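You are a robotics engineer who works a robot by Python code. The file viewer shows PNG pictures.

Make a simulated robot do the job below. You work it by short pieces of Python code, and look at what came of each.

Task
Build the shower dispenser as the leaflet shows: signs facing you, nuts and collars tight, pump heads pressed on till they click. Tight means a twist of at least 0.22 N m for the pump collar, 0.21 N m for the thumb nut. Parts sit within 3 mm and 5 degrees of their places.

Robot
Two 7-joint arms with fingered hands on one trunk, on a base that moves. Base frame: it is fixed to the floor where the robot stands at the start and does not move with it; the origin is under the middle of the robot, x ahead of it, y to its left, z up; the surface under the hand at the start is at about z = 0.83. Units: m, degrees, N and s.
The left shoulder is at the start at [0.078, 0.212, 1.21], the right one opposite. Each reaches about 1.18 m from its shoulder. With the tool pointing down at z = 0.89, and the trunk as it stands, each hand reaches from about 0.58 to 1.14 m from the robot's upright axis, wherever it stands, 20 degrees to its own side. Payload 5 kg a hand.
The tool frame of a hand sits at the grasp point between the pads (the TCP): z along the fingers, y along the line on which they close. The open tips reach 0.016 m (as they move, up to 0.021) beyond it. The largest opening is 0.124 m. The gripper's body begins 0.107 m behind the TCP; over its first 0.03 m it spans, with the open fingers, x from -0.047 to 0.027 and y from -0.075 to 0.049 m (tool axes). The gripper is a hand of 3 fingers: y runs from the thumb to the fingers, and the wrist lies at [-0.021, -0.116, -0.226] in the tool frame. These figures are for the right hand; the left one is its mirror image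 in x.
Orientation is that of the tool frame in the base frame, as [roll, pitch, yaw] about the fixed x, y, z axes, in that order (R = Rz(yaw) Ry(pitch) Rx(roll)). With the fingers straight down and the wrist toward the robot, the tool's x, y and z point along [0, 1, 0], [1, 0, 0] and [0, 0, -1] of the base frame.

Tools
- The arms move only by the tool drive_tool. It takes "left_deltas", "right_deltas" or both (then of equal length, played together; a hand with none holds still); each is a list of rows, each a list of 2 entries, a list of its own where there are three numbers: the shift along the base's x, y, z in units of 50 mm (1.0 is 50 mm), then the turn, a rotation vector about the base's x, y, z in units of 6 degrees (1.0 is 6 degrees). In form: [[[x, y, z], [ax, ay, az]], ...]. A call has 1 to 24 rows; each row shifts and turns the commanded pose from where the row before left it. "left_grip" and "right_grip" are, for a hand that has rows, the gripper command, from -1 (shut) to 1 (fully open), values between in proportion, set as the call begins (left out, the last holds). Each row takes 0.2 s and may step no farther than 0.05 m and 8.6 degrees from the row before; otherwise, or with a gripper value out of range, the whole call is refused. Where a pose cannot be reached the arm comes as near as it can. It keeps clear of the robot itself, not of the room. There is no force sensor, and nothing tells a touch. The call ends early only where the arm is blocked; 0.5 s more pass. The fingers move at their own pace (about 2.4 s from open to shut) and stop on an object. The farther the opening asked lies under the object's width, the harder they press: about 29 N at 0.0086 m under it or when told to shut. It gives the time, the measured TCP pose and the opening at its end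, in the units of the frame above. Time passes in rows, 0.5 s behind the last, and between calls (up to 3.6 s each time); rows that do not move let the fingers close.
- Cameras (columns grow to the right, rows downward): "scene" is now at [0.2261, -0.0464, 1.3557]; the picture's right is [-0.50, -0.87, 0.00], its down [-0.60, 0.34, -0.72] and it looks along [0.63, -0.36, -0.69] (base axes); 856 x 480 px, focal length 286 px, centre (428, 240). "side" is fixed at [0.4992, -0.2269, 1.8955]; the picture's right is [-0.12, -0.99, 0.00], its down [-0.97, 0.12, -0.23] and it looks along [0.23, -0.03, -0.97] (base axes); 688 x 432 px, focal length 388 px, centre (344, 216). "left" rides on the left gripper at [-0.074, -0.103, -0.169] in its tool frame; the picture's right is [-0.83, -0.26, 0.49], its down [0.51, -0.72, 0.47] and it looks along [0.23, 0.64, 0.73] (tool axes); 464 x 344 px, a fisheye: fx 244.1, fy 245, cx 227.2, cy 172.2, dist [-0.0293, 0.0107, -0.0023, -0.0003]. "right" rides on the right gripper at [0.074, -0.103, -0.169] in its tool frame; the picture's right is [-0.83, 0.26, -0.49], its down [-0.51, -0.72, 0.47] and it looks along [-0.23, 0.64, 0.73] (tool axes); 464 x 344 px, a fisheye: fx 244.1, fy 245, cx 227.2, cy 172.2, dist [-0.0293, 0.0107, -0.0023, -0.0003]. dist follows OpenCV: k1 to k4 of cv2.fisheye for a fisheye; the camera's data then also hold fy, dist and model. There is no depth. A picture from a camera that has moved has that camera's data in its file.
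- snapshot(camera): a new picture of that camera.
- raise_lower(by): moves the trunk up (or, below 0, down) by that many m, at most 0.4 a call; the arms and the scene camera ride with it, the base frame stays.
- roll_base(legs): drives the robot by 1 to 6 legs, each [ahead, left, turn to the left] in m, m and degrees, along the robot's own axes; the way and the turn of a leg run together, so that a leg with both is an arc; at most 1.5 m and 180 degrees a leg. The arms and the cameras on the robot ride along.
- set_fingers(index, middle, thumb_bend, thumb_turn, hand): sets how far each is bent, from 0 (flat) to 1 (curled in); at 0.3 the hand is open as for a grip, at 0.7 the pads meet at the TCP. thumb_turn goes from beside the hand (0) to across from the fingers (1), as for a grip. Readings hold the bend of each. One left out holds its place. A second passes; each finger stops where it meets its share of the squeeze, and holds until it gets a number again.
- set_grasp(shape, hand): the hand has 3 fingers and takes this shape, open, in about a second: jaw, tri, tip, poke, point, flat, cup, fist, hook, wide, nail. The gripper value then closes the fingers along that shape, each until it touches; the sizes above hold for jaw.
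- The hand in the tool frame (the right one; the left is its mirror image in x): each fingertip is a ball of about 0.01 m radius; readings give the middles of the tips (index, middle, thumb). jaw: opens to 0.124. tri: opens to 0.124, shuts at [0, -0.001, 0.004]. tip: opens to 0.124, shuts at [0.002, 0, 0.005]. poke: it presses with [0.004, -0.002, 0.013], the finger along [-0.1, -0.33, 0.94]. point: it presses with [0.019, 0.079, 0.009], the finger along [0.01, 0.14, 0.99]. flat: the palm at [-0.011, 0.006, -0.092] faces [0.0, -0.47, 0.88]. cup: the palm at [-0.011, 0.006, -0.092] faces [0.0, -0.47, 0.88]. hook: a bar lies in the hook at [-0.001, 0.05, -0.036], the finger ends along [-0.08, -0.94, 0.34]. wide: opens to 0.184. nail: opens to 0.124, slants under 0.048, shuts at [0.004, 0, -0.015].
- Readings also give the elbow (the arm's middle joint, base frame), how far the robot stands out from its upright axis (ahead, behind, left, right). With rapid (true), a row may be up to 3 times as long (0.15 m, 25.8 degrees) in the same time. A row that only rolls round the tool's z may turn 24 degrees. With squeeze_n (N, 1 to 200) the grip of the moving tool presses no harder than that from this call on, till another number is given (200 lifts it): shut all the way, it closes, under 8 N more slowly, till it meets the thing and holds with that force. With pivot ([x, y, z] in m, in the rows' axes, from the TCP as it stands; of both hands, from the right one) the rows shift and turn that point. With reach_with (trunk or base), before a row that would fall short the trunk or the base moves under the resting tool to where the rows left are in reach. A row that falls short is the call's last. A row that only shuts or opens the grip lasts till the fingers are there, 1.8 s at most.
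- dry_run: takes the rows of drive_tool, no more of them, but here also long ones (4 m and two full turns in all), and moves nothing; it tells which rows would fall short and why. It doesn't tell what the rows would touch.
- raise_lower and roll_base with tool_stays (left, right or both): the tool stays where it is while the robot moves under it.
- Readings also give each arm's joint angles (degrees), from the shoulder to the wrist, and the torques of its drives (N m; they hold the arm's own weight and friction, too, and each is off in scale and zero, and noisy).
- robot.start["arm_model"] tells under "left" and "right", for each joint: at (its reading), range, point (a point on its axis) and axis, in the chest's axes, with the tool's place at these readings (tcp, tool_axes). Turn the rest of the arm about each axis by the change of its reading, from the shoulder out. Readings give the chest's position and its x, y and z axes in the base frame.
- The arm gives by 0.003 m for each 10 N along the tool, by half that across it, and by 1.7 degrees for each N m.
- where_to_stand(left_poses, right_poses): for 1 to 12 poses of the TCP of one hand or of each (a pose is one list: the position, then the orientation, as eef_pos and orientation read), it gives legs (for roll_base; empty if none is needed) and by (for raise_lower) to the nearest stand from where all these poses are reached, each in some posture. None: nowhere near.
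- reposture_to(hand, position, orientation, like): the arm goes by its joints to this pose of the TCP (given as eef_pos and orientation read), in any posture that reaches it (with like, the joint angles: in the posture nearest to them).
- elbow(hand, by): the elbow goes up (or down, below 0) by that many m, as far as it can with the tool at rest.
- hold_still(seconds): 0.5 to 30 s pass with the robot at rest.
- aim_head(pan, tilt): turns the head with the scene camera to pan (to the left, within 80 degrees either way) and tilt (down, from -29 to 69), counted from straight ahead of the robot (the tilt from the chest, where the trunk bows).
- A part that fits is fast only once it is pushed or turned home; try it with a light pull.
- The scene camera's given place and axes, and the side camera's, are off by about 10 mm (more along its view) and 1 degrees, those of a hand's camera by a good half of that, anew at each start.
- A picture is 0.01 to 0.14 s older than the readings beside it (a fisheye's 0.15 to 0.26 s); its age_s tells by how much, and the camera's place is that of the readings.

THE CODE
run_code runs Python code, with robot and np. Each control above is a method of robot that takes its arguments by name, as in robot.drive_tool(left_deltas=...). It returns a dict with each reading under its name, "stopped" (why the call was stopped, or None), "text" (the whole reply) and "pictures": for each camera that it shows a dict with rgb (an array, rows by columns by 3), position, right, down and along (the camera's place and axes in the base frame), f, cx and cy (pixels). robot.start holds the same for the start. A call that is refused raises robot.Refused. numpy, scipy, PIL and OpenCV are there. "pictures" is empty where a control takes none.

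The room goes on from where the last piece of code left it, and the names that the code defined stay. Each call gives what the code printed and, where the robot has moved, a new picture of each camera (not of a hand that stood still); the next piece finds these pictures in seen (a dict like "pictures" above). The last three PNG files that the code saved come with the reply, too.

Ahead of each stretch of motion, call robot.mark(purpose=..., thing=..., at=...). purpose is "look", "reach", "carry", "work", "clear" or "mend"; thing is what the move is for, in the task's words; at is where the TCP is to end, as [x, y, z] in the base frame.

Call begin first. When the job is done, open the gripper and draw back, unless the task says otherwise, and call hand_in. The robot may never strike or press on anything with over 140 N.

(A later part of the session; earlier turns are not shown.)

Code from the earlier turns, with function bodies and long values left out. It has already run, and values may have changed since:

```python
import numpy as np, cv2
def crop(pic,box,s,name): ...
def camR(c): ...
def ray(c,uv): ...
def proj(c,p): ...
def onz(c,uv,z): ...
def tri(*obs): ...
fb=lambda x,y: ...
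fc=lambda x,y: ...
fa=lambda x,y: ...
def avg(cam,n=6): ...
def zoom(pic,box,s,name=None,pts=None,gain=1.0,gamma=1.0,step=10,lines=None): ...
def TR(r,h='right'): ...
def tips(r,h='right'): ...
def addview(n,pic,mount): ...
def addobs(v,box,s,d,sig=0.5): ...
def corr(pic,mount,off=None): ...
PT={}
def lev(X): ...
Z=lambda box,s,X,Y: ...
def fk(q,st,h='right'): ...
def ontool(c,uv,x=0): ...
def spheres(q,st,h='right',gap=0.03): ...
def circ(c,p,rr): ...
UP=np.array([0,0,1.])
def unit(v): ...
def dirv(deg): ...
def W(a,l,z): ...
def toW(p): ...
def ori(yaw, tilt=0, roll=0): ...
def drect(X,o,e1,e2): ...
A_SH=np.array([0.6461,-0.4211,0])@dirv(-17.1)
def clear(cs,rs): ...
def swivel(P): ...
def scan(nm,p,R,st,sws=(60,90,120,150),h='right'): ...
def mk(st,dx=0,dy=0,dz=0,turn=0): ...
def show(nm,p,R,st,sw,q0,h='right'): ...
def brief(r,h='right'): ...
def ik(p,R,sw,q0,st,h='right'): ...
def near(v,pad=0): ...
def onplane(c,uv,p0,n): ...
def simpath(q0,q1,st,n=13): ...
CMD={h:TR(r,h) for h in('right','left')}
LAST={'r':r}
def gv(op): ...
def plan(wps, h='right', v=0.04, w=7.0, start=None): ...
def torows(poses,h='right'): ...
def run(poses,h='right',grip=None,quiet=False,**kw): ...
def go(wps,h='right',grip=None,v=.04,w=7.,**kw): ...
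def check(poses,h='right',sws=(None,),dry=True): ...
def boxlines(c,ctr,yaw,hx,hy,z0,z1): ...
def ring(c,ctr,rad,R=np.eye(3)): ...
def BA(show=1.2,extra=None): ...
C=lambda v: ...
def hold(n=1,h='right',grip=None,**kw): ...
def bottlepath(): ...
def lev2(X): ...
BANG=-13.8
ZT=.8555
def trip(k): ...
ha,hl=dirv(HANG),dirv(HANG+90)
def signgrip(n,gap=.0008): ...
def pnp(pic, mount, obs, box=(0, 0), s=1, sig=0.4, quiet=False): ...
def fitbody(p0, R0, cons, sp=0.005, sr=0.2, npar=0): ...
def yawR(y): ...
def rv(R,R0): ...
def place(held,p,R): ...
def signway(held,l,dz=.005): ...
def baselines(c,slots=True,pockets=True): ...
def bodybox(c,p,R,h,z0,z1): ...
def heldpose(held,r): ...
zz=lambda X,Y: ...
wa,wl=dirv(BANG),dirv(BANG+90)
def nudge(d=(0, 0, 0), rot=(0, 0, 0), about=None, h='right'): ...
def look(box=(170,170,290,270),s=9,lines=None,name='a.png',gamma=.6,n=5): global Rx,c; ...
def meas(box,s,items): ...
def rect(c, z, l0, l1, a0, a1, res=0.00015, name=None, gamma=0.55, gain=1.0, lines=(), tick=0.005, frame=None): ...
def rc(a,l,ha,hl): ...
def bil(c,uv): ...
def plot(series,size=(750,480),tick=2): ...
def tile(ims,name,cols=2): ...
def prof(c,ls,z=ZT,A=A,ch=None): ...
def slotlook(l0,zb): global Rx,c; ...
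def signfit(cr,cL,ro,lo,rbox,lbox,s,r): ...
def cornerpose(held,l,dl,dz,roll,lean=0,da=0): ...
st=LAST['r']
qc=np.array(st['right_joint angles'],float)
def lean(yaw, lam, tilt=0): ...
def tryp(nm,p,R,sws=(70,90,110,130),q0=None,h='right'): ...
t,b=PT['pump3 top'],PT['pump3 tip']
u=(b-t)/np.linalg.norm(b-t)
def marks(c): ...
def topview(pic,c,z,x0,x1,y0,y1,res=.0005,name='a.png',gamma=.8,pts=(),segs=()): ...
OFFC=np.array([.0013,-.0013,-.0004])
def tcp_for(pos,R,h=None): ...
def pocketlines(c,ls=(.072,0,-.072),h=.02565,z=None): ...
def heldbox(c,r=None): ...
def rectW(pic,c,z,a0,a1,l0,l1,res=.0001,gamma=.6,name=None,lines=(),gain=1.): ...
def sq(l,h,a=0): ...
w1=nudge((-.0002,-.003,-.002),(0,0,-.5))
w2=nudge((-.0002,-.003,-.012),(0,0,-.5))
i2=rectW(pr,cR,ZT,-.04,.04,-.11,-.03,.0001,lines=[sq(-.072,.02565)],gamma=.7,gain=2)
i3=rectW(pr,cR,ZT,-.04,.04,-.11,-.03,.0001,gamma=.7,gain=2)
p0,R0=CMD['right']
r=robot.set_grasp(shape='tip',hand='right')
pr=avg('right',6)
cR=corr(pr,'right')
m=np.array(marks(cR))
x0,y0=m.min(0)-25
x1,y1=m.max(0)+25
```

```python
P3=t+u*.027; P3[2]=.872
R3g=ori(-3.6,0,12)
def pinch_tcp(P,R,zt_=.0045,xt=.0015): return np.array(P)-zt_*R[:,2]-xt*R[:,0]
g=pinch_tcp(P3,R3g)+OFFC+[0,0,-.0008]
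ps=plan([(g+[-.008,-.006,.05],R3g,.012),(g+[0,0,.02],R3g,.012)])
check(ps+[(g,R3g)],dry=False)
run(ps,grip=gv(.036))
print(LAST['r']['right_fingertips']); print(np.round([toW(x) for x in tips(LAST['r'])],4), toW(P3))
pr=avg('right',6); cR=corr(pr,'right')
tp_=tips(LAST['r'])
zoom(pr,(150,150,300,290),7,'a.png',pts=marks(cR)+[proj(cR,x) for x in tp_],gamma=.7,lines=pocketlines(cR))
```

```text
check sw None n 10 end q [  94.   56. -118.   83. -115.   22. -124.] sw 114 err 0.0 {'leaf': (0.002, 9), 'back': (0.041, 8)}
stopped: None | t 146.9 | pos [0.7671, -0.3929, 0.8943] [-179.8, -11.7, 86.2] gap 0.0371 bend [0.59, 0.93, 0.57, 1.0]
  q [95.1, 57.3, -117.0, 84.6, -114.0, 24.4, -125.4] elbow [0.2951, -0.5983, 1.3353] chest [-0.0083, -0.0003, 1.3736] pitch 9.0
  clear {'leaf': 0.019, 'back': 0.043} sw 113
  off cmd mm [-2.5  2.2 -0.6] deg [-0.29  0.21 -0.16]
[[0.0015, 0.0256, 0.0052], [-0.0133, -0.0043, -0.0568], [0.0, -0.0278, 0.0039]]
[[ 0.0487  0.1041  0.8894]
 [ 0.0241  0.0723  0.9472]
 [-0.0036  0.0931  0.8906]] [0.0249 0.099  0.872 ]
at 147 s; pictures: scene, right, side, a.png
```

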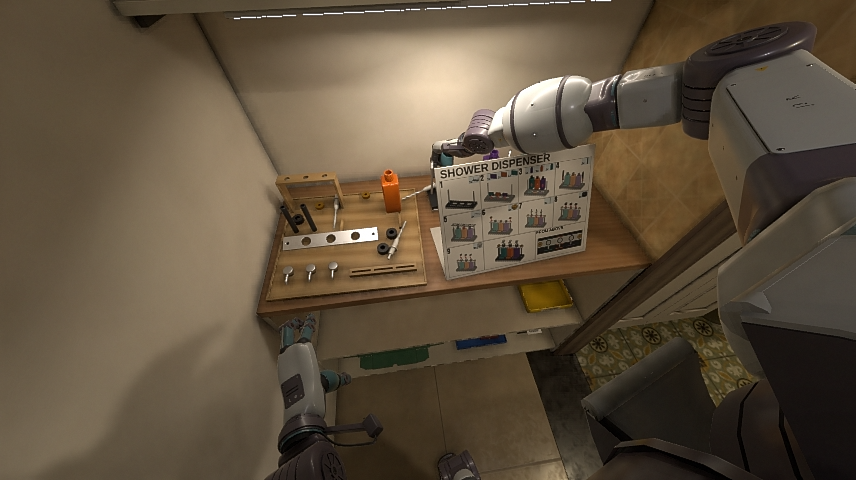

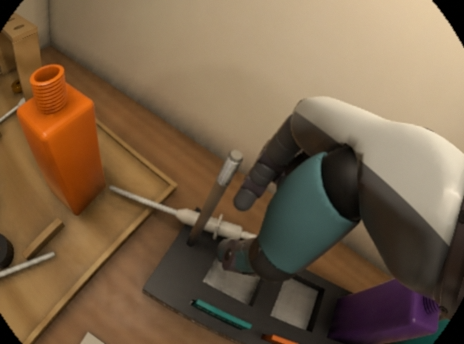

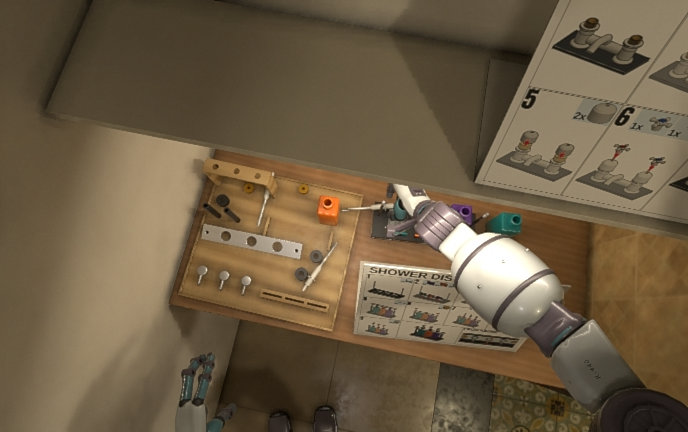

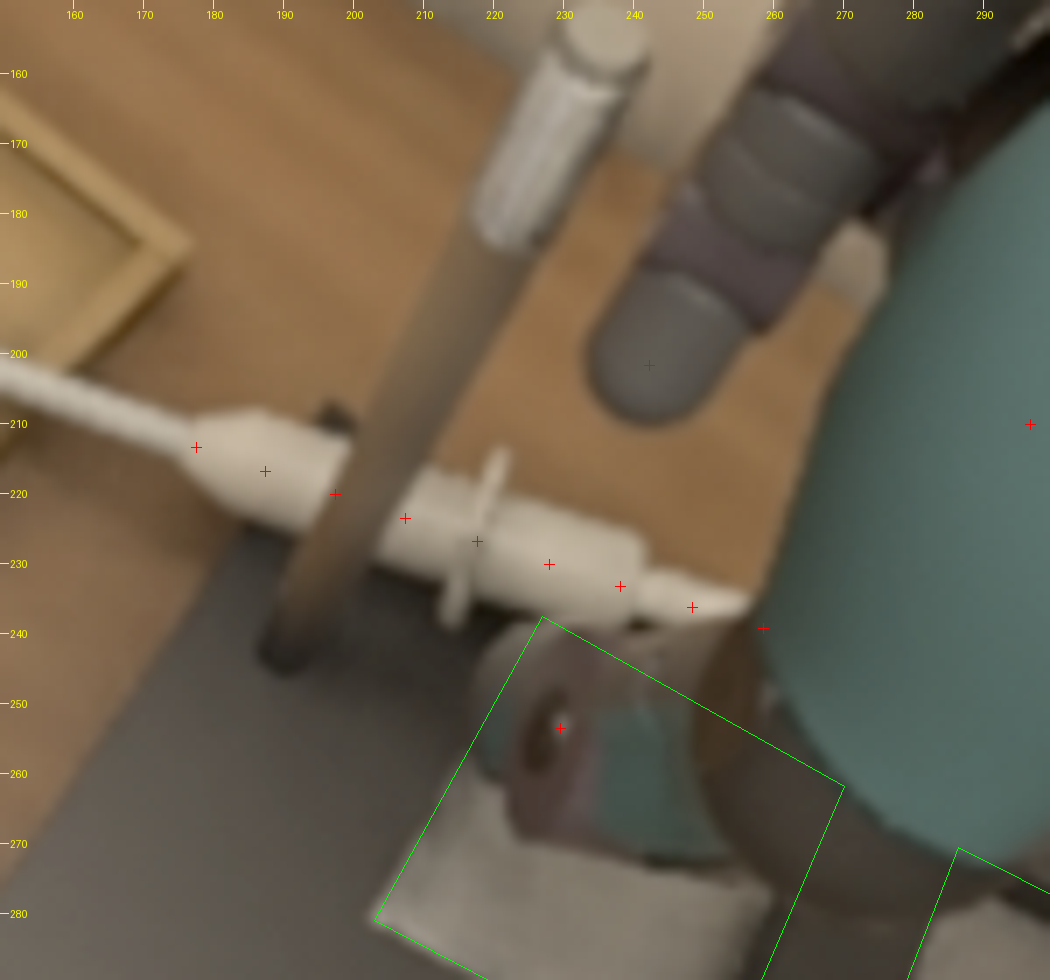

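```python
R3g=ori(-3.6,-9,11)
g=pinch_tcp(P3+.0007*wa+.0003*wl,R3g)+np.array([.003,-.002,0])
ps=plan([(g,R3g,.008,3.5)])
check(ps,dry=False)
run(ps,quiet=True)
print(np.round([toW(x) for x in tips(LAST['r'])],4))
hold(1,grip=-1,squeeze_n=12)
print(LAST['r']['right_fingertips']); print(np.round([toW(x) for x in tips(LAST['r'])],4), toW(P3))
pr=avg('right',6); cR=corr(pr,'right')
tp_=tips(LAST['r'])
zoom(pr,(90,150,300,290),6,'a.png',pts=marks(cR)+[proj(cR,x) for x in tp_],gamma=.7,lines=pocketlines(cR))
```

```text
check sw None n 5 end q [  95.   53. -119.   76.  -91.   29. -146.] sw 115 err 0.0 {'leaf': (0.019, 0), 'back': (0.025, 4)}
[[ 0.0532  0.104   0.868 ]
 [ 0.037   0.0746  0.9305]
 [-0.0011  0.0916  0.8778]]
stopped: None | t 150.3 | pos [0.7715, -0.3936, 0.8773] [-170.9, -11.0, 86.5] gap 0.0111 bend [0.66, 0.97, 0.68, 1.0]
  q [94.8, 52.4, -118.2, 76.4, -91.1, 29.6, -145.8] elbow [0.3258, -0.5738, 1.3325] chest [-0.0094, 0.0003, 1.3758] pitch 8.7
  clear {'leaf': 0.028, 'back': 0.027, 'top': 0.092} sw 115
  off cmd mm [-1.3  2.   1.2] deg [0.01 0.1  0.12]
[[0.0038, 0.0153, 0.0055], [-0.0127, -0.0037, -0.064], [-0.0001, -0.0128, 0.003]]
[[0.0414 0.1052 0.8703]
 [0.0391 0.0744 0.9375]
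 [0.0154 0.0953 0.8764]] [0.0249 0.099  0.872 ]
at 150 s; pictures: scene, right, side, a.png
```

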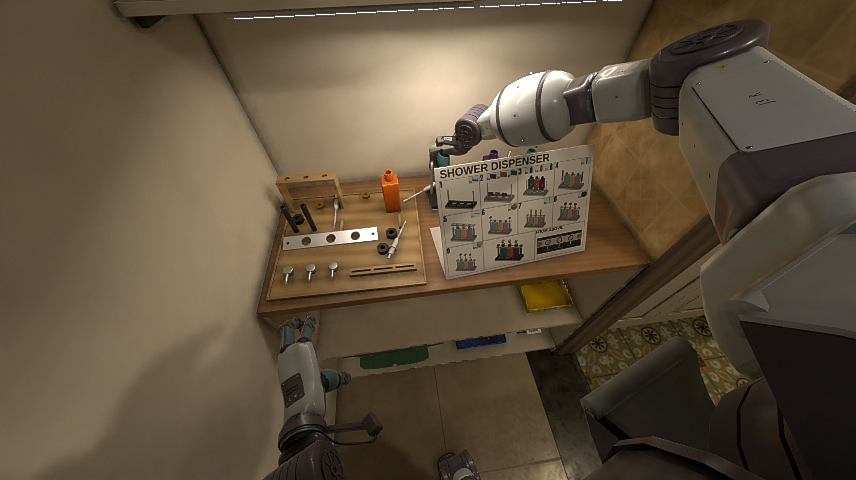

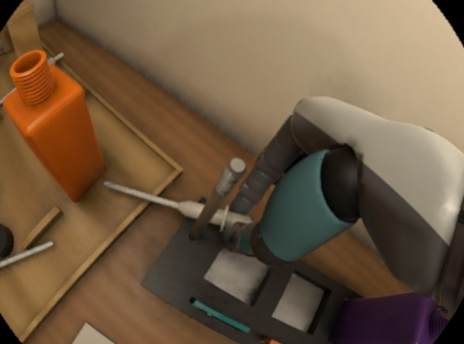

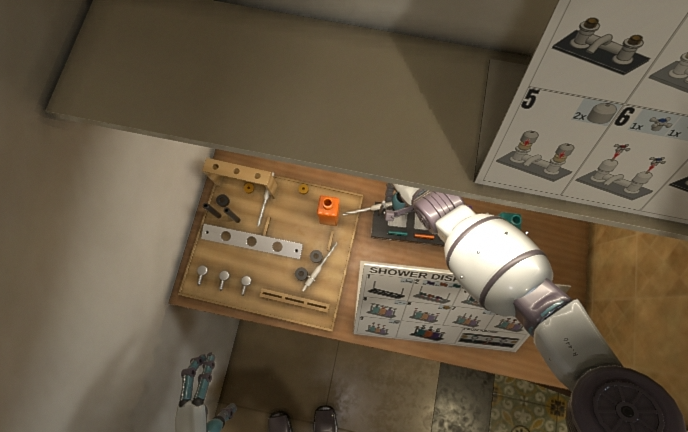

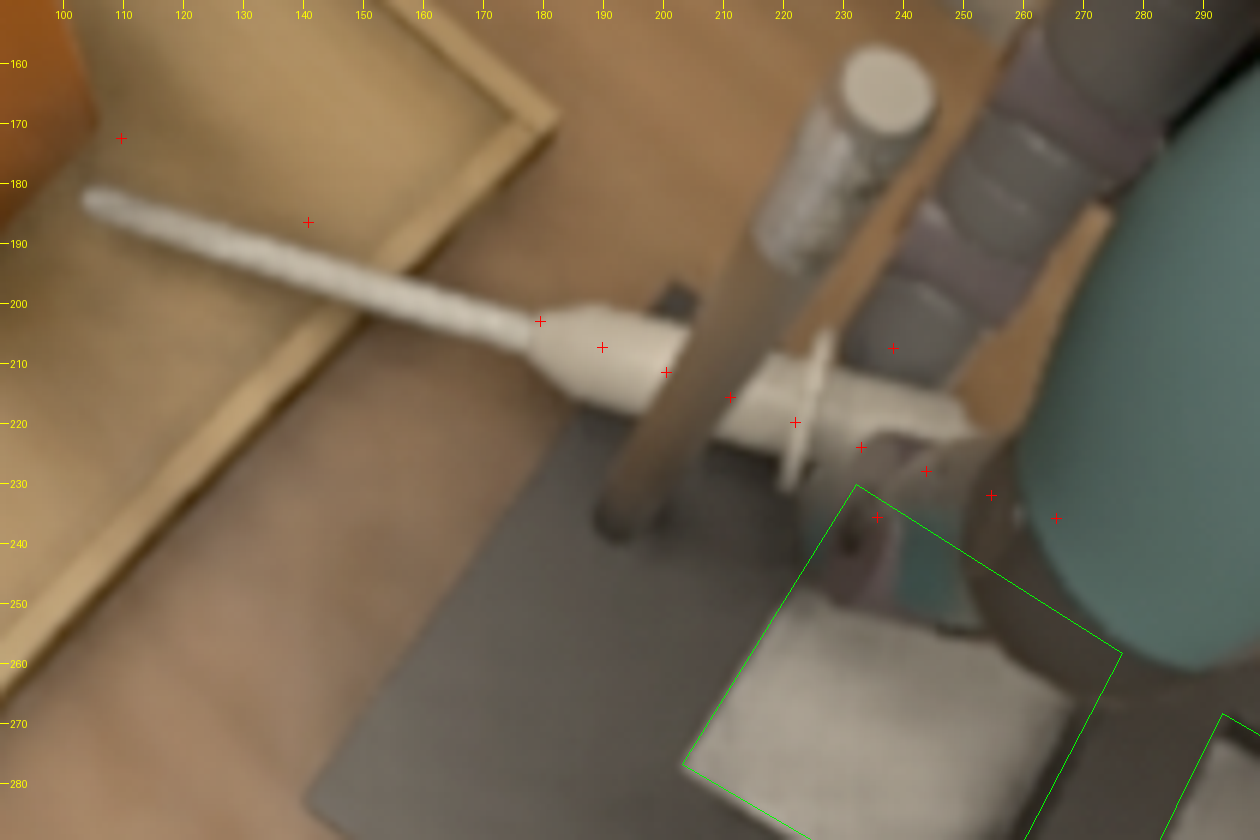

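```python
robot.mark(purpose='carry',thing='pump lying over the left pocket',at=[.75,-.112,.856])
pr0=pr
p0,R0=CMD['right']
go([(p0+[0,0,.04]+.002*wa,R0,.012)])
pr=avg('right',6); cR=corr(pr,'right'); pl=avg('left',6); cL=corr(pl,'left'); ps_=avg('side',6); cS=corr(ps_,'side')
print(LAST['r']['right_fingertips'])
i1=zoom(pr,(90,150,300,290),6,'a.png',gamma=.7)
i2=zoom(pl,(360,60,440,130),10,None,gamma=.8)
i3=zoom(ps_,(330,180,410,230),10,None,gamma=.8)
tile([i2,i3],'b.png')
```

```text
stopped: None | t 151.8 | pos [0.7739, -0.3944, 0.9165] [-170.9, -11.0, 86.5] gap 0.0111 bend [0.66, 1.0, 0.68, 1.0]
  q [98.9, 53.9, -118.8, 79.0, -90.6, 32.4, -145.5] elbow [0.3164, -0.5802, 1.3563] chest [-0.0082, -0.0008, 1.3749] pitch 8.8
  clear {'leaf': 0.06, 'shelf': 0.081, 'back': 0.024} sw 113
  off cmd mm [-0.8  1.7  0.4] deg [0.01 0.1  0.12]
[[0.0038, 0.0153, 0.0055], [-0.013, -0.0028, -0.0701], [-0.0001, -0.0128, 0.003]]
at 152 s; pictures: scene, right, side, a.png, b.png
```

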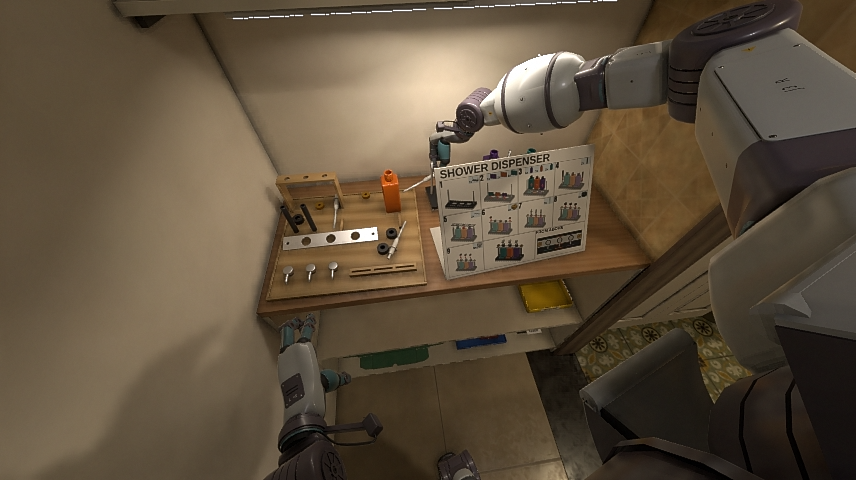

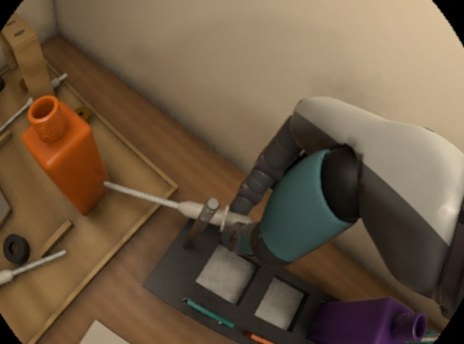

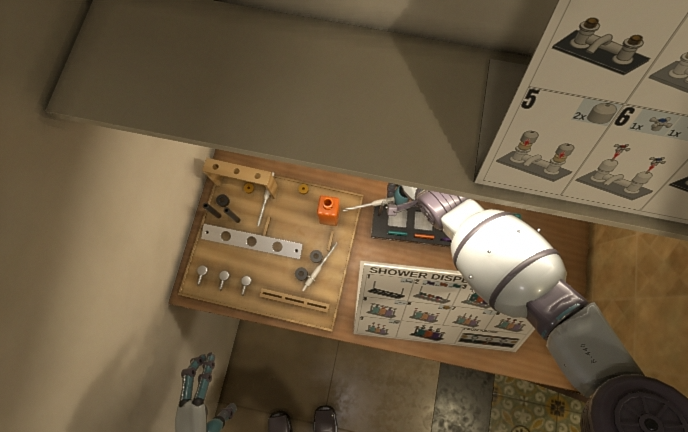

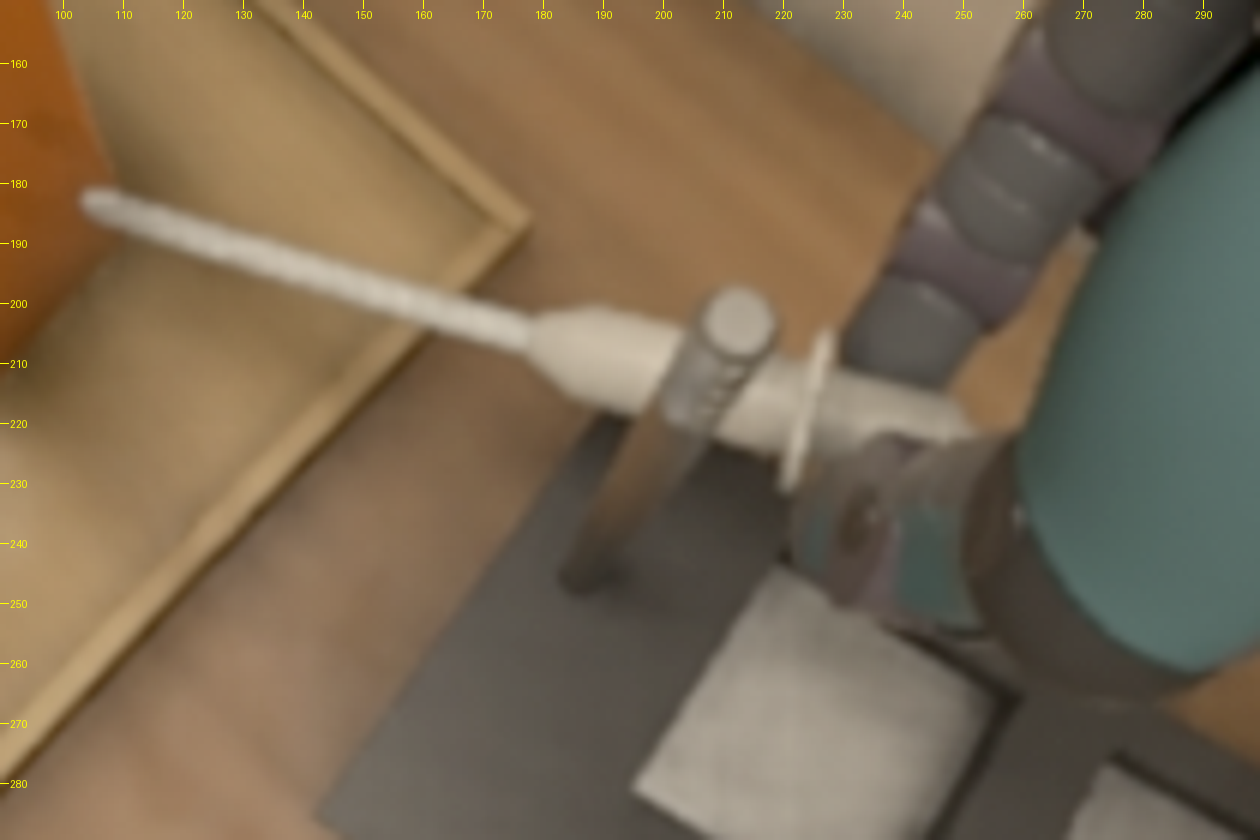

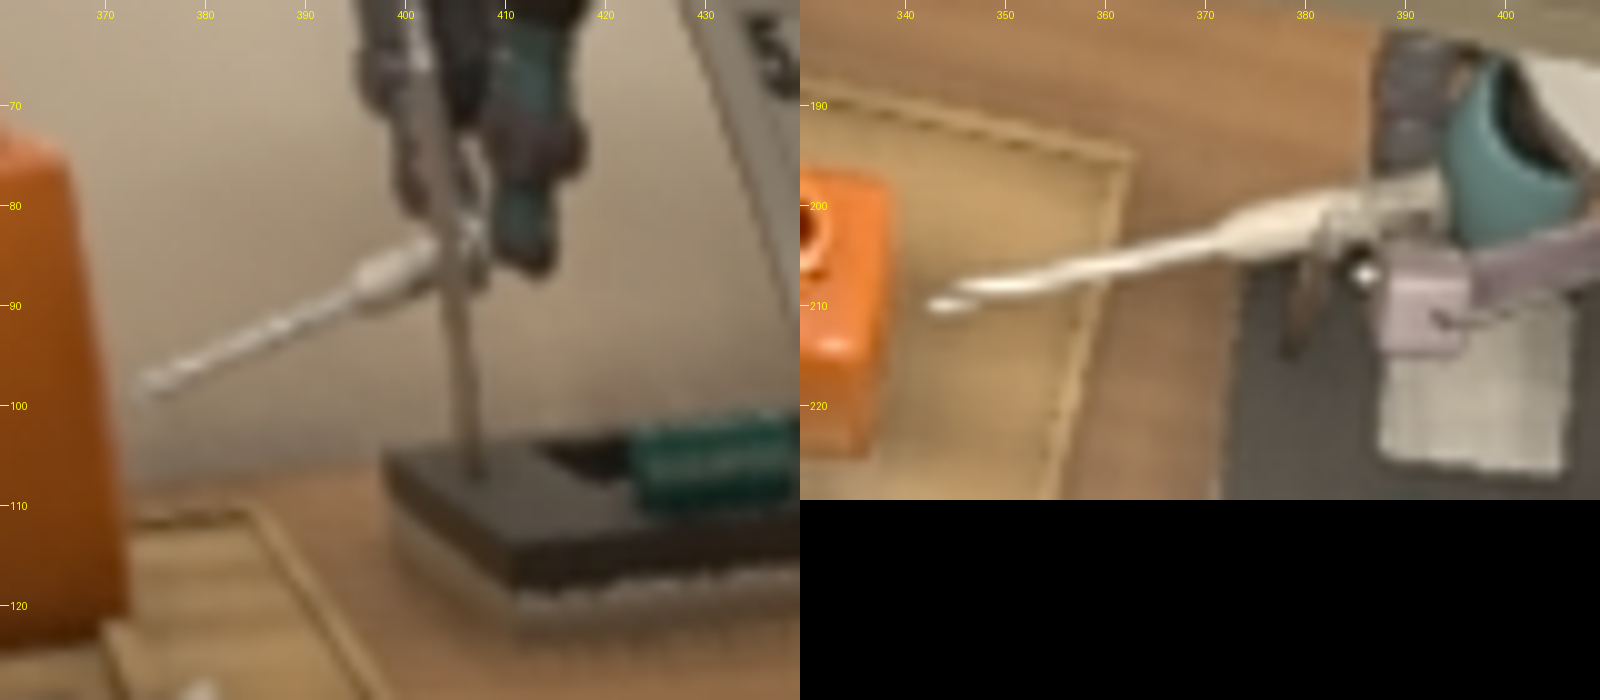

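```python
def tri2(obs):
    A_=np.zeros((3,3)); b_=np.zeros(3)
    for c_,uv in obs:
        d=ray(c_,uv); 
        if isinstance(d,tuple): d=d[1]
        d=d/np.linalg.norm(d); M=np.eye(3)-np.outer(d,d); o=np.array(c_['position'])
        w=1/np.linalg.norm(o-W(0,.1,.9))**2*(c_.get('f',244)/244)**2
        A_+=w*M; b_+=w*M@o
    P=np.linalg.solve(A_,b_)
    return P,[np.round(proj(c_,P)-np.array(uv),1) for c_,uv in obs]
tipP,e1=tri2([(cR,(103.7,182.5)),(cL,(373.3,98.2)),(cS,(342.3,210.2))])
nkP,e2=tri2([(cR,(177.5,205.3)),(cL,(394.7,88.8)),(cS,(371.3,203.7))])
print(tipP,e1,nkP,e2,np.linalg.norm(tipP-nkP))
pt_,Rt_=TR(LAST['r'])
tp_=tips(LAST['r']); mid=(tp_[0]+tp_[2])/2
dP=(tipP-mid)/np.linalg.norm(tipP-mid); print('mid',mid,'dir',dP,np.linalg.norm(tipP-mid),(tipP-nkP)/np.linalg.norm(tipP-nkP))
hp_=dict(mid=(mid-pt_)@Rt_, d=dP@Rt_); print(hp_)
```

```text
[ 0.7668 -0.264   0.8924] [array([-0.2,  0.2]), array([-0.3,  0.1]), array([ 0.5, -0.8])] [ 0.7711 -0.3394  0.9052] [array([-0.1,  0. ]), array([0.3, 0. ]), array([-0.2, -0.4])] 0.0765747330290462
mid [ 0.7746 -0.3918  0.9125] dir [-0.0605  0.986  -0.1555] 0.12958663564185166 [-0.0567  0.9842 -0.1677]
{'mid': array([0.0019, 0.0012, 0.0042]), 'd': array([ 0.9328, -0.0653,  0.3545])}
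at 152 s; pictures: none, as the robot has not moved
```

```python
def frame_from(d,y):
    d=np.array(d,float); d/=np.linalg.norm(d); y=np.array(y,float); y=y-d*(y@d); y/=np.linalg.norm(y)
    return np.array([d,y,np.cross(d,y)]).T
def R_for(dworld,yworld,dtool):
    return frame_from(dworld,yworld)@frame_from(dtool,[0,1,0]).T
def dvec(head,down): return dirv(head)*np.cos(np.radians(down))-UP*np.sin(np.radians(down))
def Rpump(head,down,tilt=0): 
    y=dirv(head-90)*np.cos(np.radians(tilt))+UP*np.sin(np.radians(tilt))
    return R_for(dvec(head,down),y,hp_['d'])
p0,R0=CMD['right']
Rend=Rpump(-45,5.2)
pend=np.array([.748,-.112,.8548])-Rend@hp_['mid']+OFFC
wps=[(p0+[0,0,.07],Rpump(93,8,-4),.03),(np.array([.765,-.385,1.03]),Rpump(90,4,0),.035),(np.array([.72,-.27,1.035]),Rpump(55,4),.04,8),(np.array([.70,-.16,1.03]),Rpump(0,4),.04,8),(np.array([.735,-.118,1.0]),Rpump(-42,4),.04,8),(pend+[0,0,.08],Rend,.035),(pend+[0,0,.012],Rend,.025)]
ps=plan(wps); check(ps)
for p,R in ps[::2]:
    m_=p+R@hp_['mid']; print(np.round(m_,3),np.round(m_+.13*R@hp_['d'],3))
check(ps+[(pend,Rend)],dry=False)
topview(ps_,cS,.85,.6,.92,-.35,.05,.0005,'a.png',segs=[(np.array([.748,-.112,0])-.027*dirv(-45),np.array([.748,-.112,0])+.13*dirv(-45))])
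```

```text
check sw None n 27 end q [  84.    8. -104.   52. -102.  108.   11.] sw 98 err 0.0 {'leaf': (0.056, 8), 'shelf': (0.049, 3), 'left': (0.069, 26), 'back': (0.024, 0), 'top': (0.077, 26)}
[ 0.776 -0.393  0.922] [ 0.768 -0.265  0.902]
[ 0.775 -0.392  0.978] [ 0.769 -0.264  0.96 ]
[ 0.762 -0.37   1.025] [ 0.771 -0.24   1.016]
[ 0.743 -0.32   1.029] [ 0.785 -0.197  1.02 ]
[ 0.725 -0.272  1.031] [ 0.798 -0.165  1.022]
[ 0.718 -0.239  1.03 ] [ 0.817 -0.156  1.021]
[ 0.712 -0.209  1.029] [ 0.83  -0.155  1.02 ]
[ 0.706 -0.179  1.027] [ 0.834 -0.159  1.018]
[ 0.708 -0.155  1.022] [ 0.837 -0.17   1.013]
[ 0.721 -0.14   1.011] [ 0.841 -0.189  1.002]
[ 0.733 -0.125  0.999] [ 0.836 -0.204  0.99 ]
[ 0.746 -0.115  0.949] [ 0.839 -0.206  0.938]
[ 0.749 -0.113  0.896] [ 0.841 -0.205  0.884]
[ 0.749 -0.113  0.866] [ 0.841 -0.205  0.855]
check sw None n 28 end q [  83.    7. -104.   51. -102.  107.   10.] sw 98 err 0.0 {'leaf': (0.056, 8), 'shelf': (0.049, 3), 'left': (0.069, 27), 'back': (0.024, 0), 'top': (0.065, 27)}
at 152 s; pictures: a.png
```

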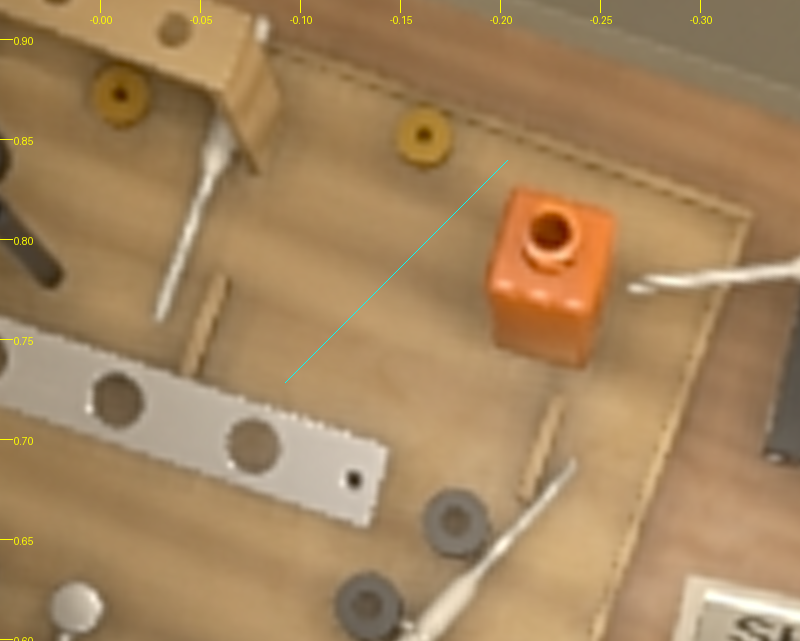

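```python
def segd(c,a,b):
    a=np.array(a); b=np.array(b); t_=np.clip(((c-a)@(b-a))/((b-a)@(b-a)),0,1); return np.linalg.norm(c-(a+t_[:,None]*(b-a)),axis=1)
OB={}
def vert(p,z0=.839): return (np.array([p[0],p[1],z0]),np.array(p))
OB['sp1']=(*vert(PT['sp1top']),.007); OB['sp2']=(*vert(PT['sp2top']),.007)
rk=(PT['rack h1']-PT['rack h3']); rk/=np.linalg.norm(rk)
OB['rackF']=(PT['rack h3']-.03*rk-.015*ha,PT['rack h1']+.03*rk-.015*ha,.004)
OB['rackB']=(PT['rack h3']-.03*rk+.015*ha,PT['rack h1']+.03*rk+.015*ha,.004)
OB['rackR']=(*vert(PT['rack h3']-.027*rk-.015*ha),.005); OB['rackL']=(*vert(PT['rack h1']+.027*rk-.015*ha),.005)
OB['orange']=(*vert(PT['orange top']-[0,0,.035]),.034)
OB['studL']=(*vert(W(0,.125,.986)),.004); OB['studR']=(*vert(W(0,-.125,.986)),.004)
def obcheck(poses,h='right',gap=.03,sw=None,q0=None,skip=()):
    st=LAST['r']; q=np.array(st[h+'_joint angles'],float) if q0 is None else np.array(q0,float)
    s0=swivel(fk(q,st,h)[2]) if sw is None else sw
    worst={}
    for i,(p,R) in enumerate(poses):
        q=ik(p,R,s0,q,st,h)[0]
        cs_,rs_=spheres(q,st,h,gap)
        for k,(a_,b_,r_) in OB.items():
            if k in skip: continue
            d=(segd(cs_,a_,b_)-rs_-r_).min()
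            if d<worst.get(k,(9,))[0]: worst[k]=(round(float(d),3),i)
    print('obst',{k:v for k,v in worst.items() if v[0]<.06})
pend=np.array([.751,-.114,.8548])-Rend@hp_['mid']+OFFC
wps[-2]=(pend+[0,0,.08],Rend,.035); wps[-1]=(pend+[0,0,.012],Rend,.025)
ps=plan(wps)
try:
    obcheck(ps+[(pend,Rend)],gap=.015)
except Exception as e:
    print('ERR',e, [type(x) for x in fk(qc,st)], [np.shape(x) for x in fk(qc,st)])
```

```text
obst {'sp2': (0.044, 27), 'rackF': (0.042, 24), 'rackR': (0.041, 24), 'studL': (0.026, 0)}
at 152 s; pictures: none, as the robot has not moved
```

```python
run(ps)
pr=avg('right',5); cR=corr(pr,'right'); pl=avg('left',5); cL=corr(pl,'left')
pt_,Rt_=TR(LAST['r']); m_=pt_+Rt_@hp_['mid']; print(m_, m_+.13*Rt_@hp_['d'])
i1=zoom(pr,(70,140,300,300),5,'a.png',gamma=.7,pts=[proj(cR,m_+s*Rt_@hp_['d']) for s in (0,.014,.053,.13)])
i2=zoom(pl,(280,90,380,150),10,'b.png',gamma=.8,pts=[proj(cL,m_+s*Rt_@hp_['d']) for s in (-.027,0,.014,.053,.13)])
```

```text
stopped: None | t 158.2 | pos [0.7509, -0.1101, 0.8708] [179.5, -15.6, -48.6] gap 0.0111 bend [0.66, 1.0, 0.68, 1.0]
  q [90.3, 5.2, -119.0, 51.2, -87.5, 100.4, 10.5] elbow [0.4799, -0.2226, 1.2843] chest [-0.0091, -0.0003, 1.3755] pitch 8.7
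  clear {'left': 0.068, 'top': 0.078} sw 114
  off cmd mm [-0.4  2.2  0.8] deg [-0.08  0.12 -0.01]
[ 0.7519 -0.1131  0.8672] [ 0.8434 -0.2047  0.8554]
at 158 s; pictures: scene, right, side, a.png, b.png
```

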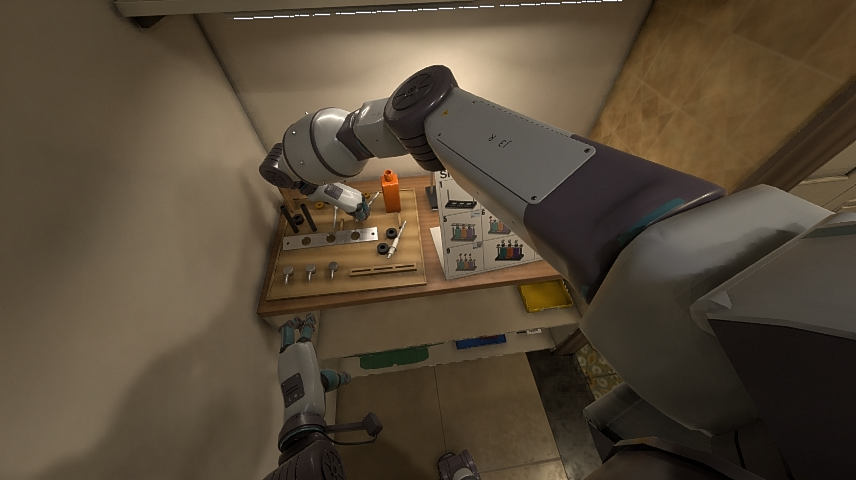

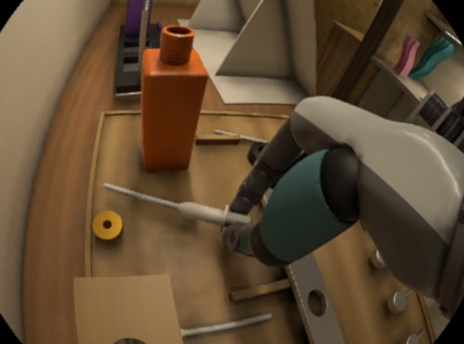

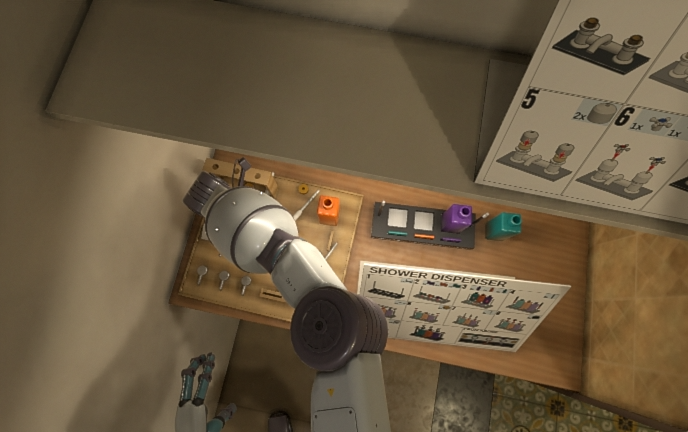

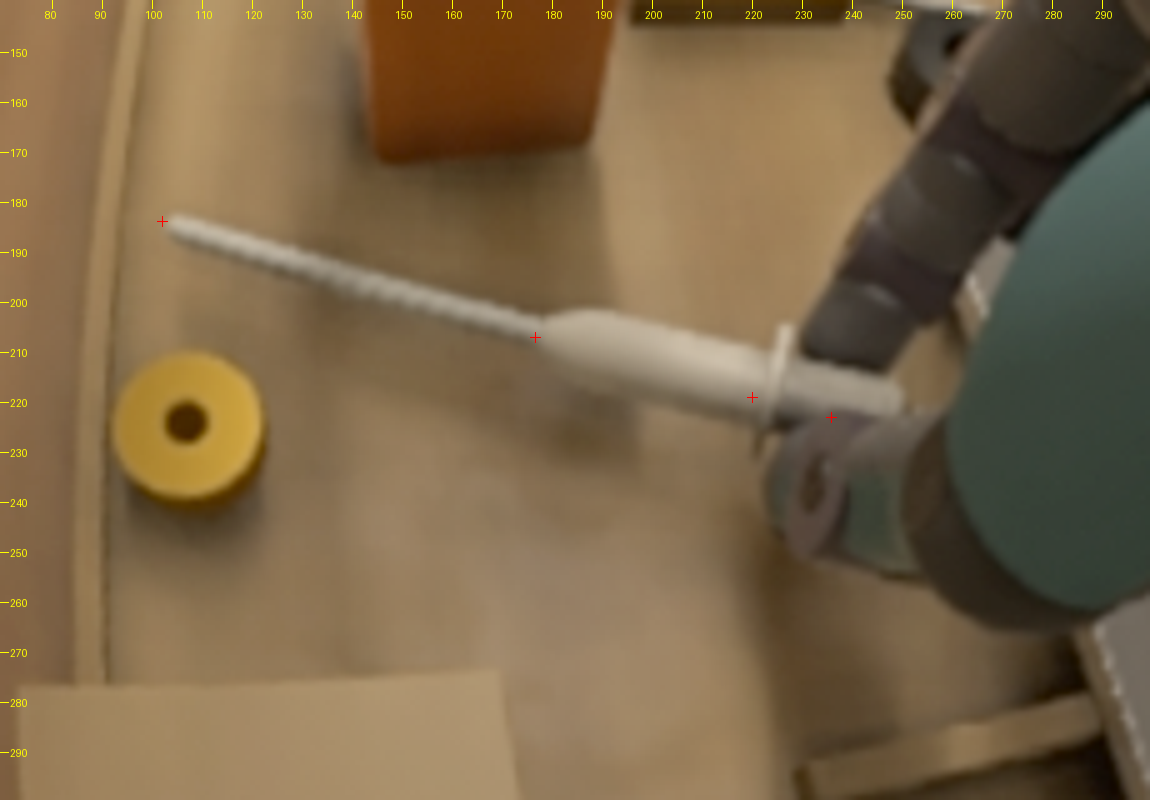

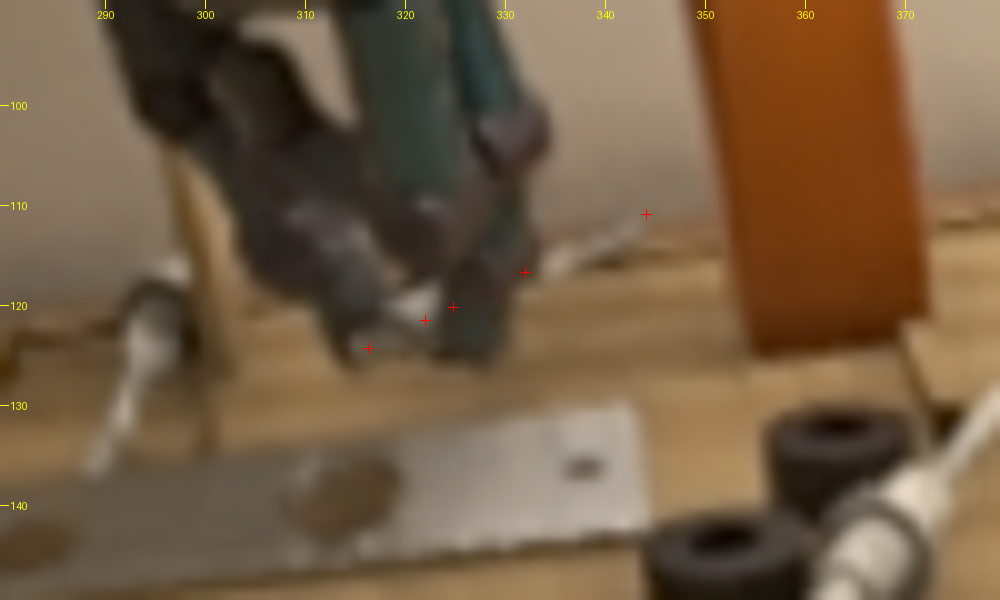

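```python
addview('R8',pr,'right')
a_,b_=onz(cR,(146,172.3),.839),onz(cR,(186,169),.839); print(a_,b_,np.degrees(np.arctan2(*(a_-b_)[1::-1])))
go([(*nudge((0,0,-.0128)),.005)],quiet=True)
robot.mark(purpose='clear',thing='pump',at=[.755,-.13,.93])
hold(1,grip=gv(.03),quiet=True)
p0,R0=CMD['right']
po=PT['orange top']
Ro=ori(-104)
robot.mark(purpose='reach',thing='orange bottle',at=[po[0],po[1],.942])
wps=[(p0+[0,0,.035],R0,.02),(np.array([.75,-.125,1.0]),ori(-122,0,6),.04),(np.array([po[0],po[1]+.03,1.03]),ori(-108),.035),(np.array([po[0],po[1],1.028])+OFFC,Ro,.03)]
ps=plan(wps); check(ps,dry=False); obcheck(ps,gap=.03)
run(ps)
r=robot.set_grasp(shape='jaw',hand='right'); LAST['r']=r
pr=avg('right',5); cR=corr(pr,'right')
L_=boxlines(cR,po,-14,.024,.024,.839,.957)+[ring(cR,po,.012)]
zoom(pr,(130,180,270,310),7,'a.png',lines=L_,gamma=.7)
```

```text
[ 0.7939 -0.2122  0.839 ] [ 0.7516 -0.1996  0.839 ] -16.543903489849203
check sw None n 10 end q [ 106.   24. -119.   74.  -93.  100.  -29.] sw 116 err 0.0 {'shelf': (-0.006, 9), 'left': (0.07, 1), 'back': (0.064, 9), 'top': (0.07, 0)}
obst {'sp2': (0.047, 0), 'rackF': (0.042, 2), 'rackR': (0.041, 0)}
stopped: None | t 163.7 | pos [0.7665, -0.2182, 1.0265] [179.8, 0.3, -14.0] gap 0.0297 bend [0.59, 0.93, 0.61, 1.0]
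  q [106.5, 23.7, -118.9, 74.2, -93.1, 100.0, -28.3] elbow [0.4592, -0.375, 1.4114] chest [-0.0068, 0.004, 1.3749] pitch 9.0
  clear {'shelf': -0.004, 'back': 0.068} sw 115
  off cmd mm [-0.7  8.4 -1.1] deg [-0.12  0.34  0.  ]
at 168 s; pictures: scene, right, side, a.png
```

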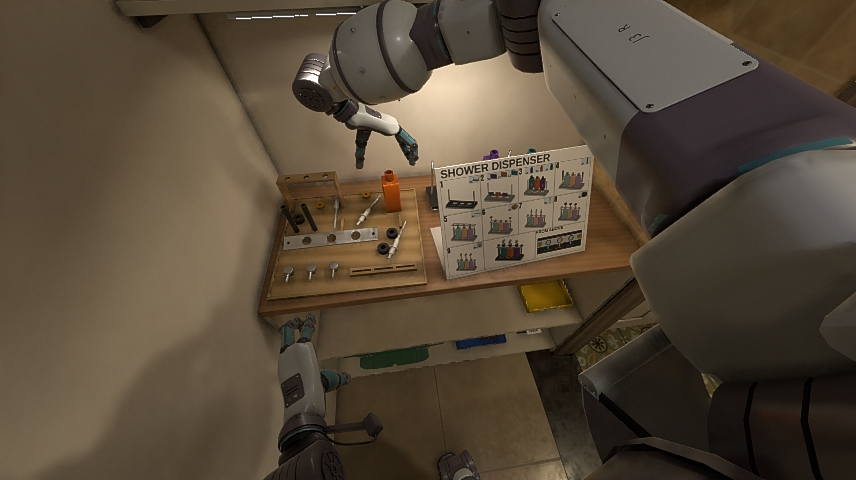

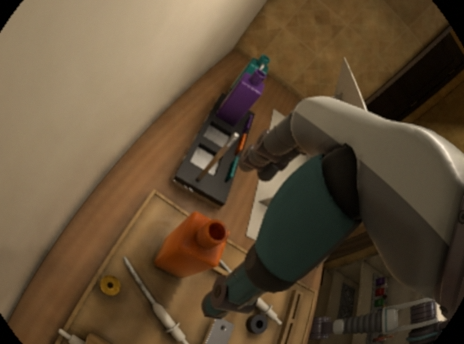

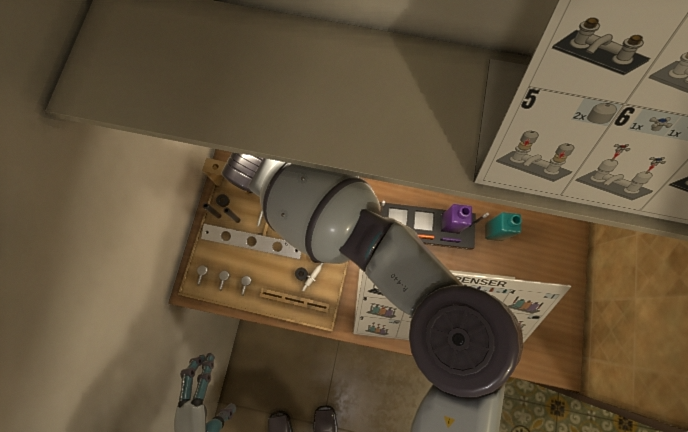

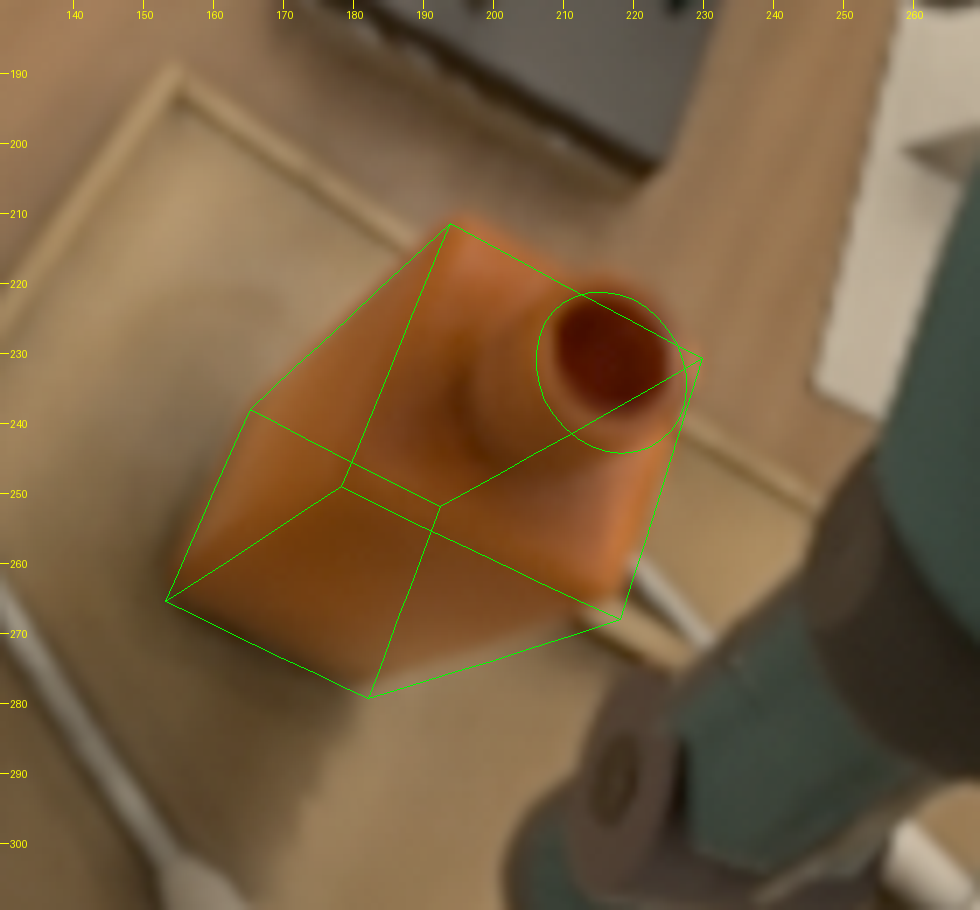

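```python
brief(r); print(r['right_joint torques'], r['robot x, y, heading']); print(np.round((TR(r)[0]-CMD['right'][0])*1000,1))
q=np.array(r['right_joint angles']); cs_,rs_=spheres(q,r)
for c_,r_ in zip(cs_,rs_):
    d=clear(c_[None],np.array([r_]))['shelf']
    if d<.05: print(np.round(c_,3),r_,round(d,3))
pc=avg('scene',3); ps_=avg('side',3); pl=avg('left',3)
zoom(pc,(200,0,560,140),4,'a.png',gamma=.7)
zoom(ps_,(200,120,440,280),5,'b.png',gamma=.8)
print(A_SH)
```

```text
stopped: None | t 164.6 | pos [0.7664, -0.2183, 1.0262] [179.8, 0.5, -13.6] gap 0.1137 bend [0.3, 0.35, 0.34, 0.99]
  q [106.3, 23.7, -119.0, 74.2, -93.2, 99.9, -28.7] elbow [0.4614, -0.3768, 1.4133] chest [-0.0066, 0.0041, 1.3747] pitch 8.8
  clear {'shelf': -0.003, 'back': 0.068} sw 116
[77.56, 25.43, 17.41, -22.73, -0.38, 1.19, 0.39] [-0.0019, 0.0003, -0.1]
[-0.8  8.3 -1.4]
[ 0.735 -0.141  1.274] 0.045 0.049
[ 0.693 -0.183  1.299] 0.063 0.01
[ 0.671 -0.207  1.313] 0.071 -0.003
[ 0.645 -0.233  1.329] 0.066 0.003
[ 0.607 -0.273  1.352] 0.045 0.038
0.7413582478165243
at 175 s; pictures: a.png, b.png
```

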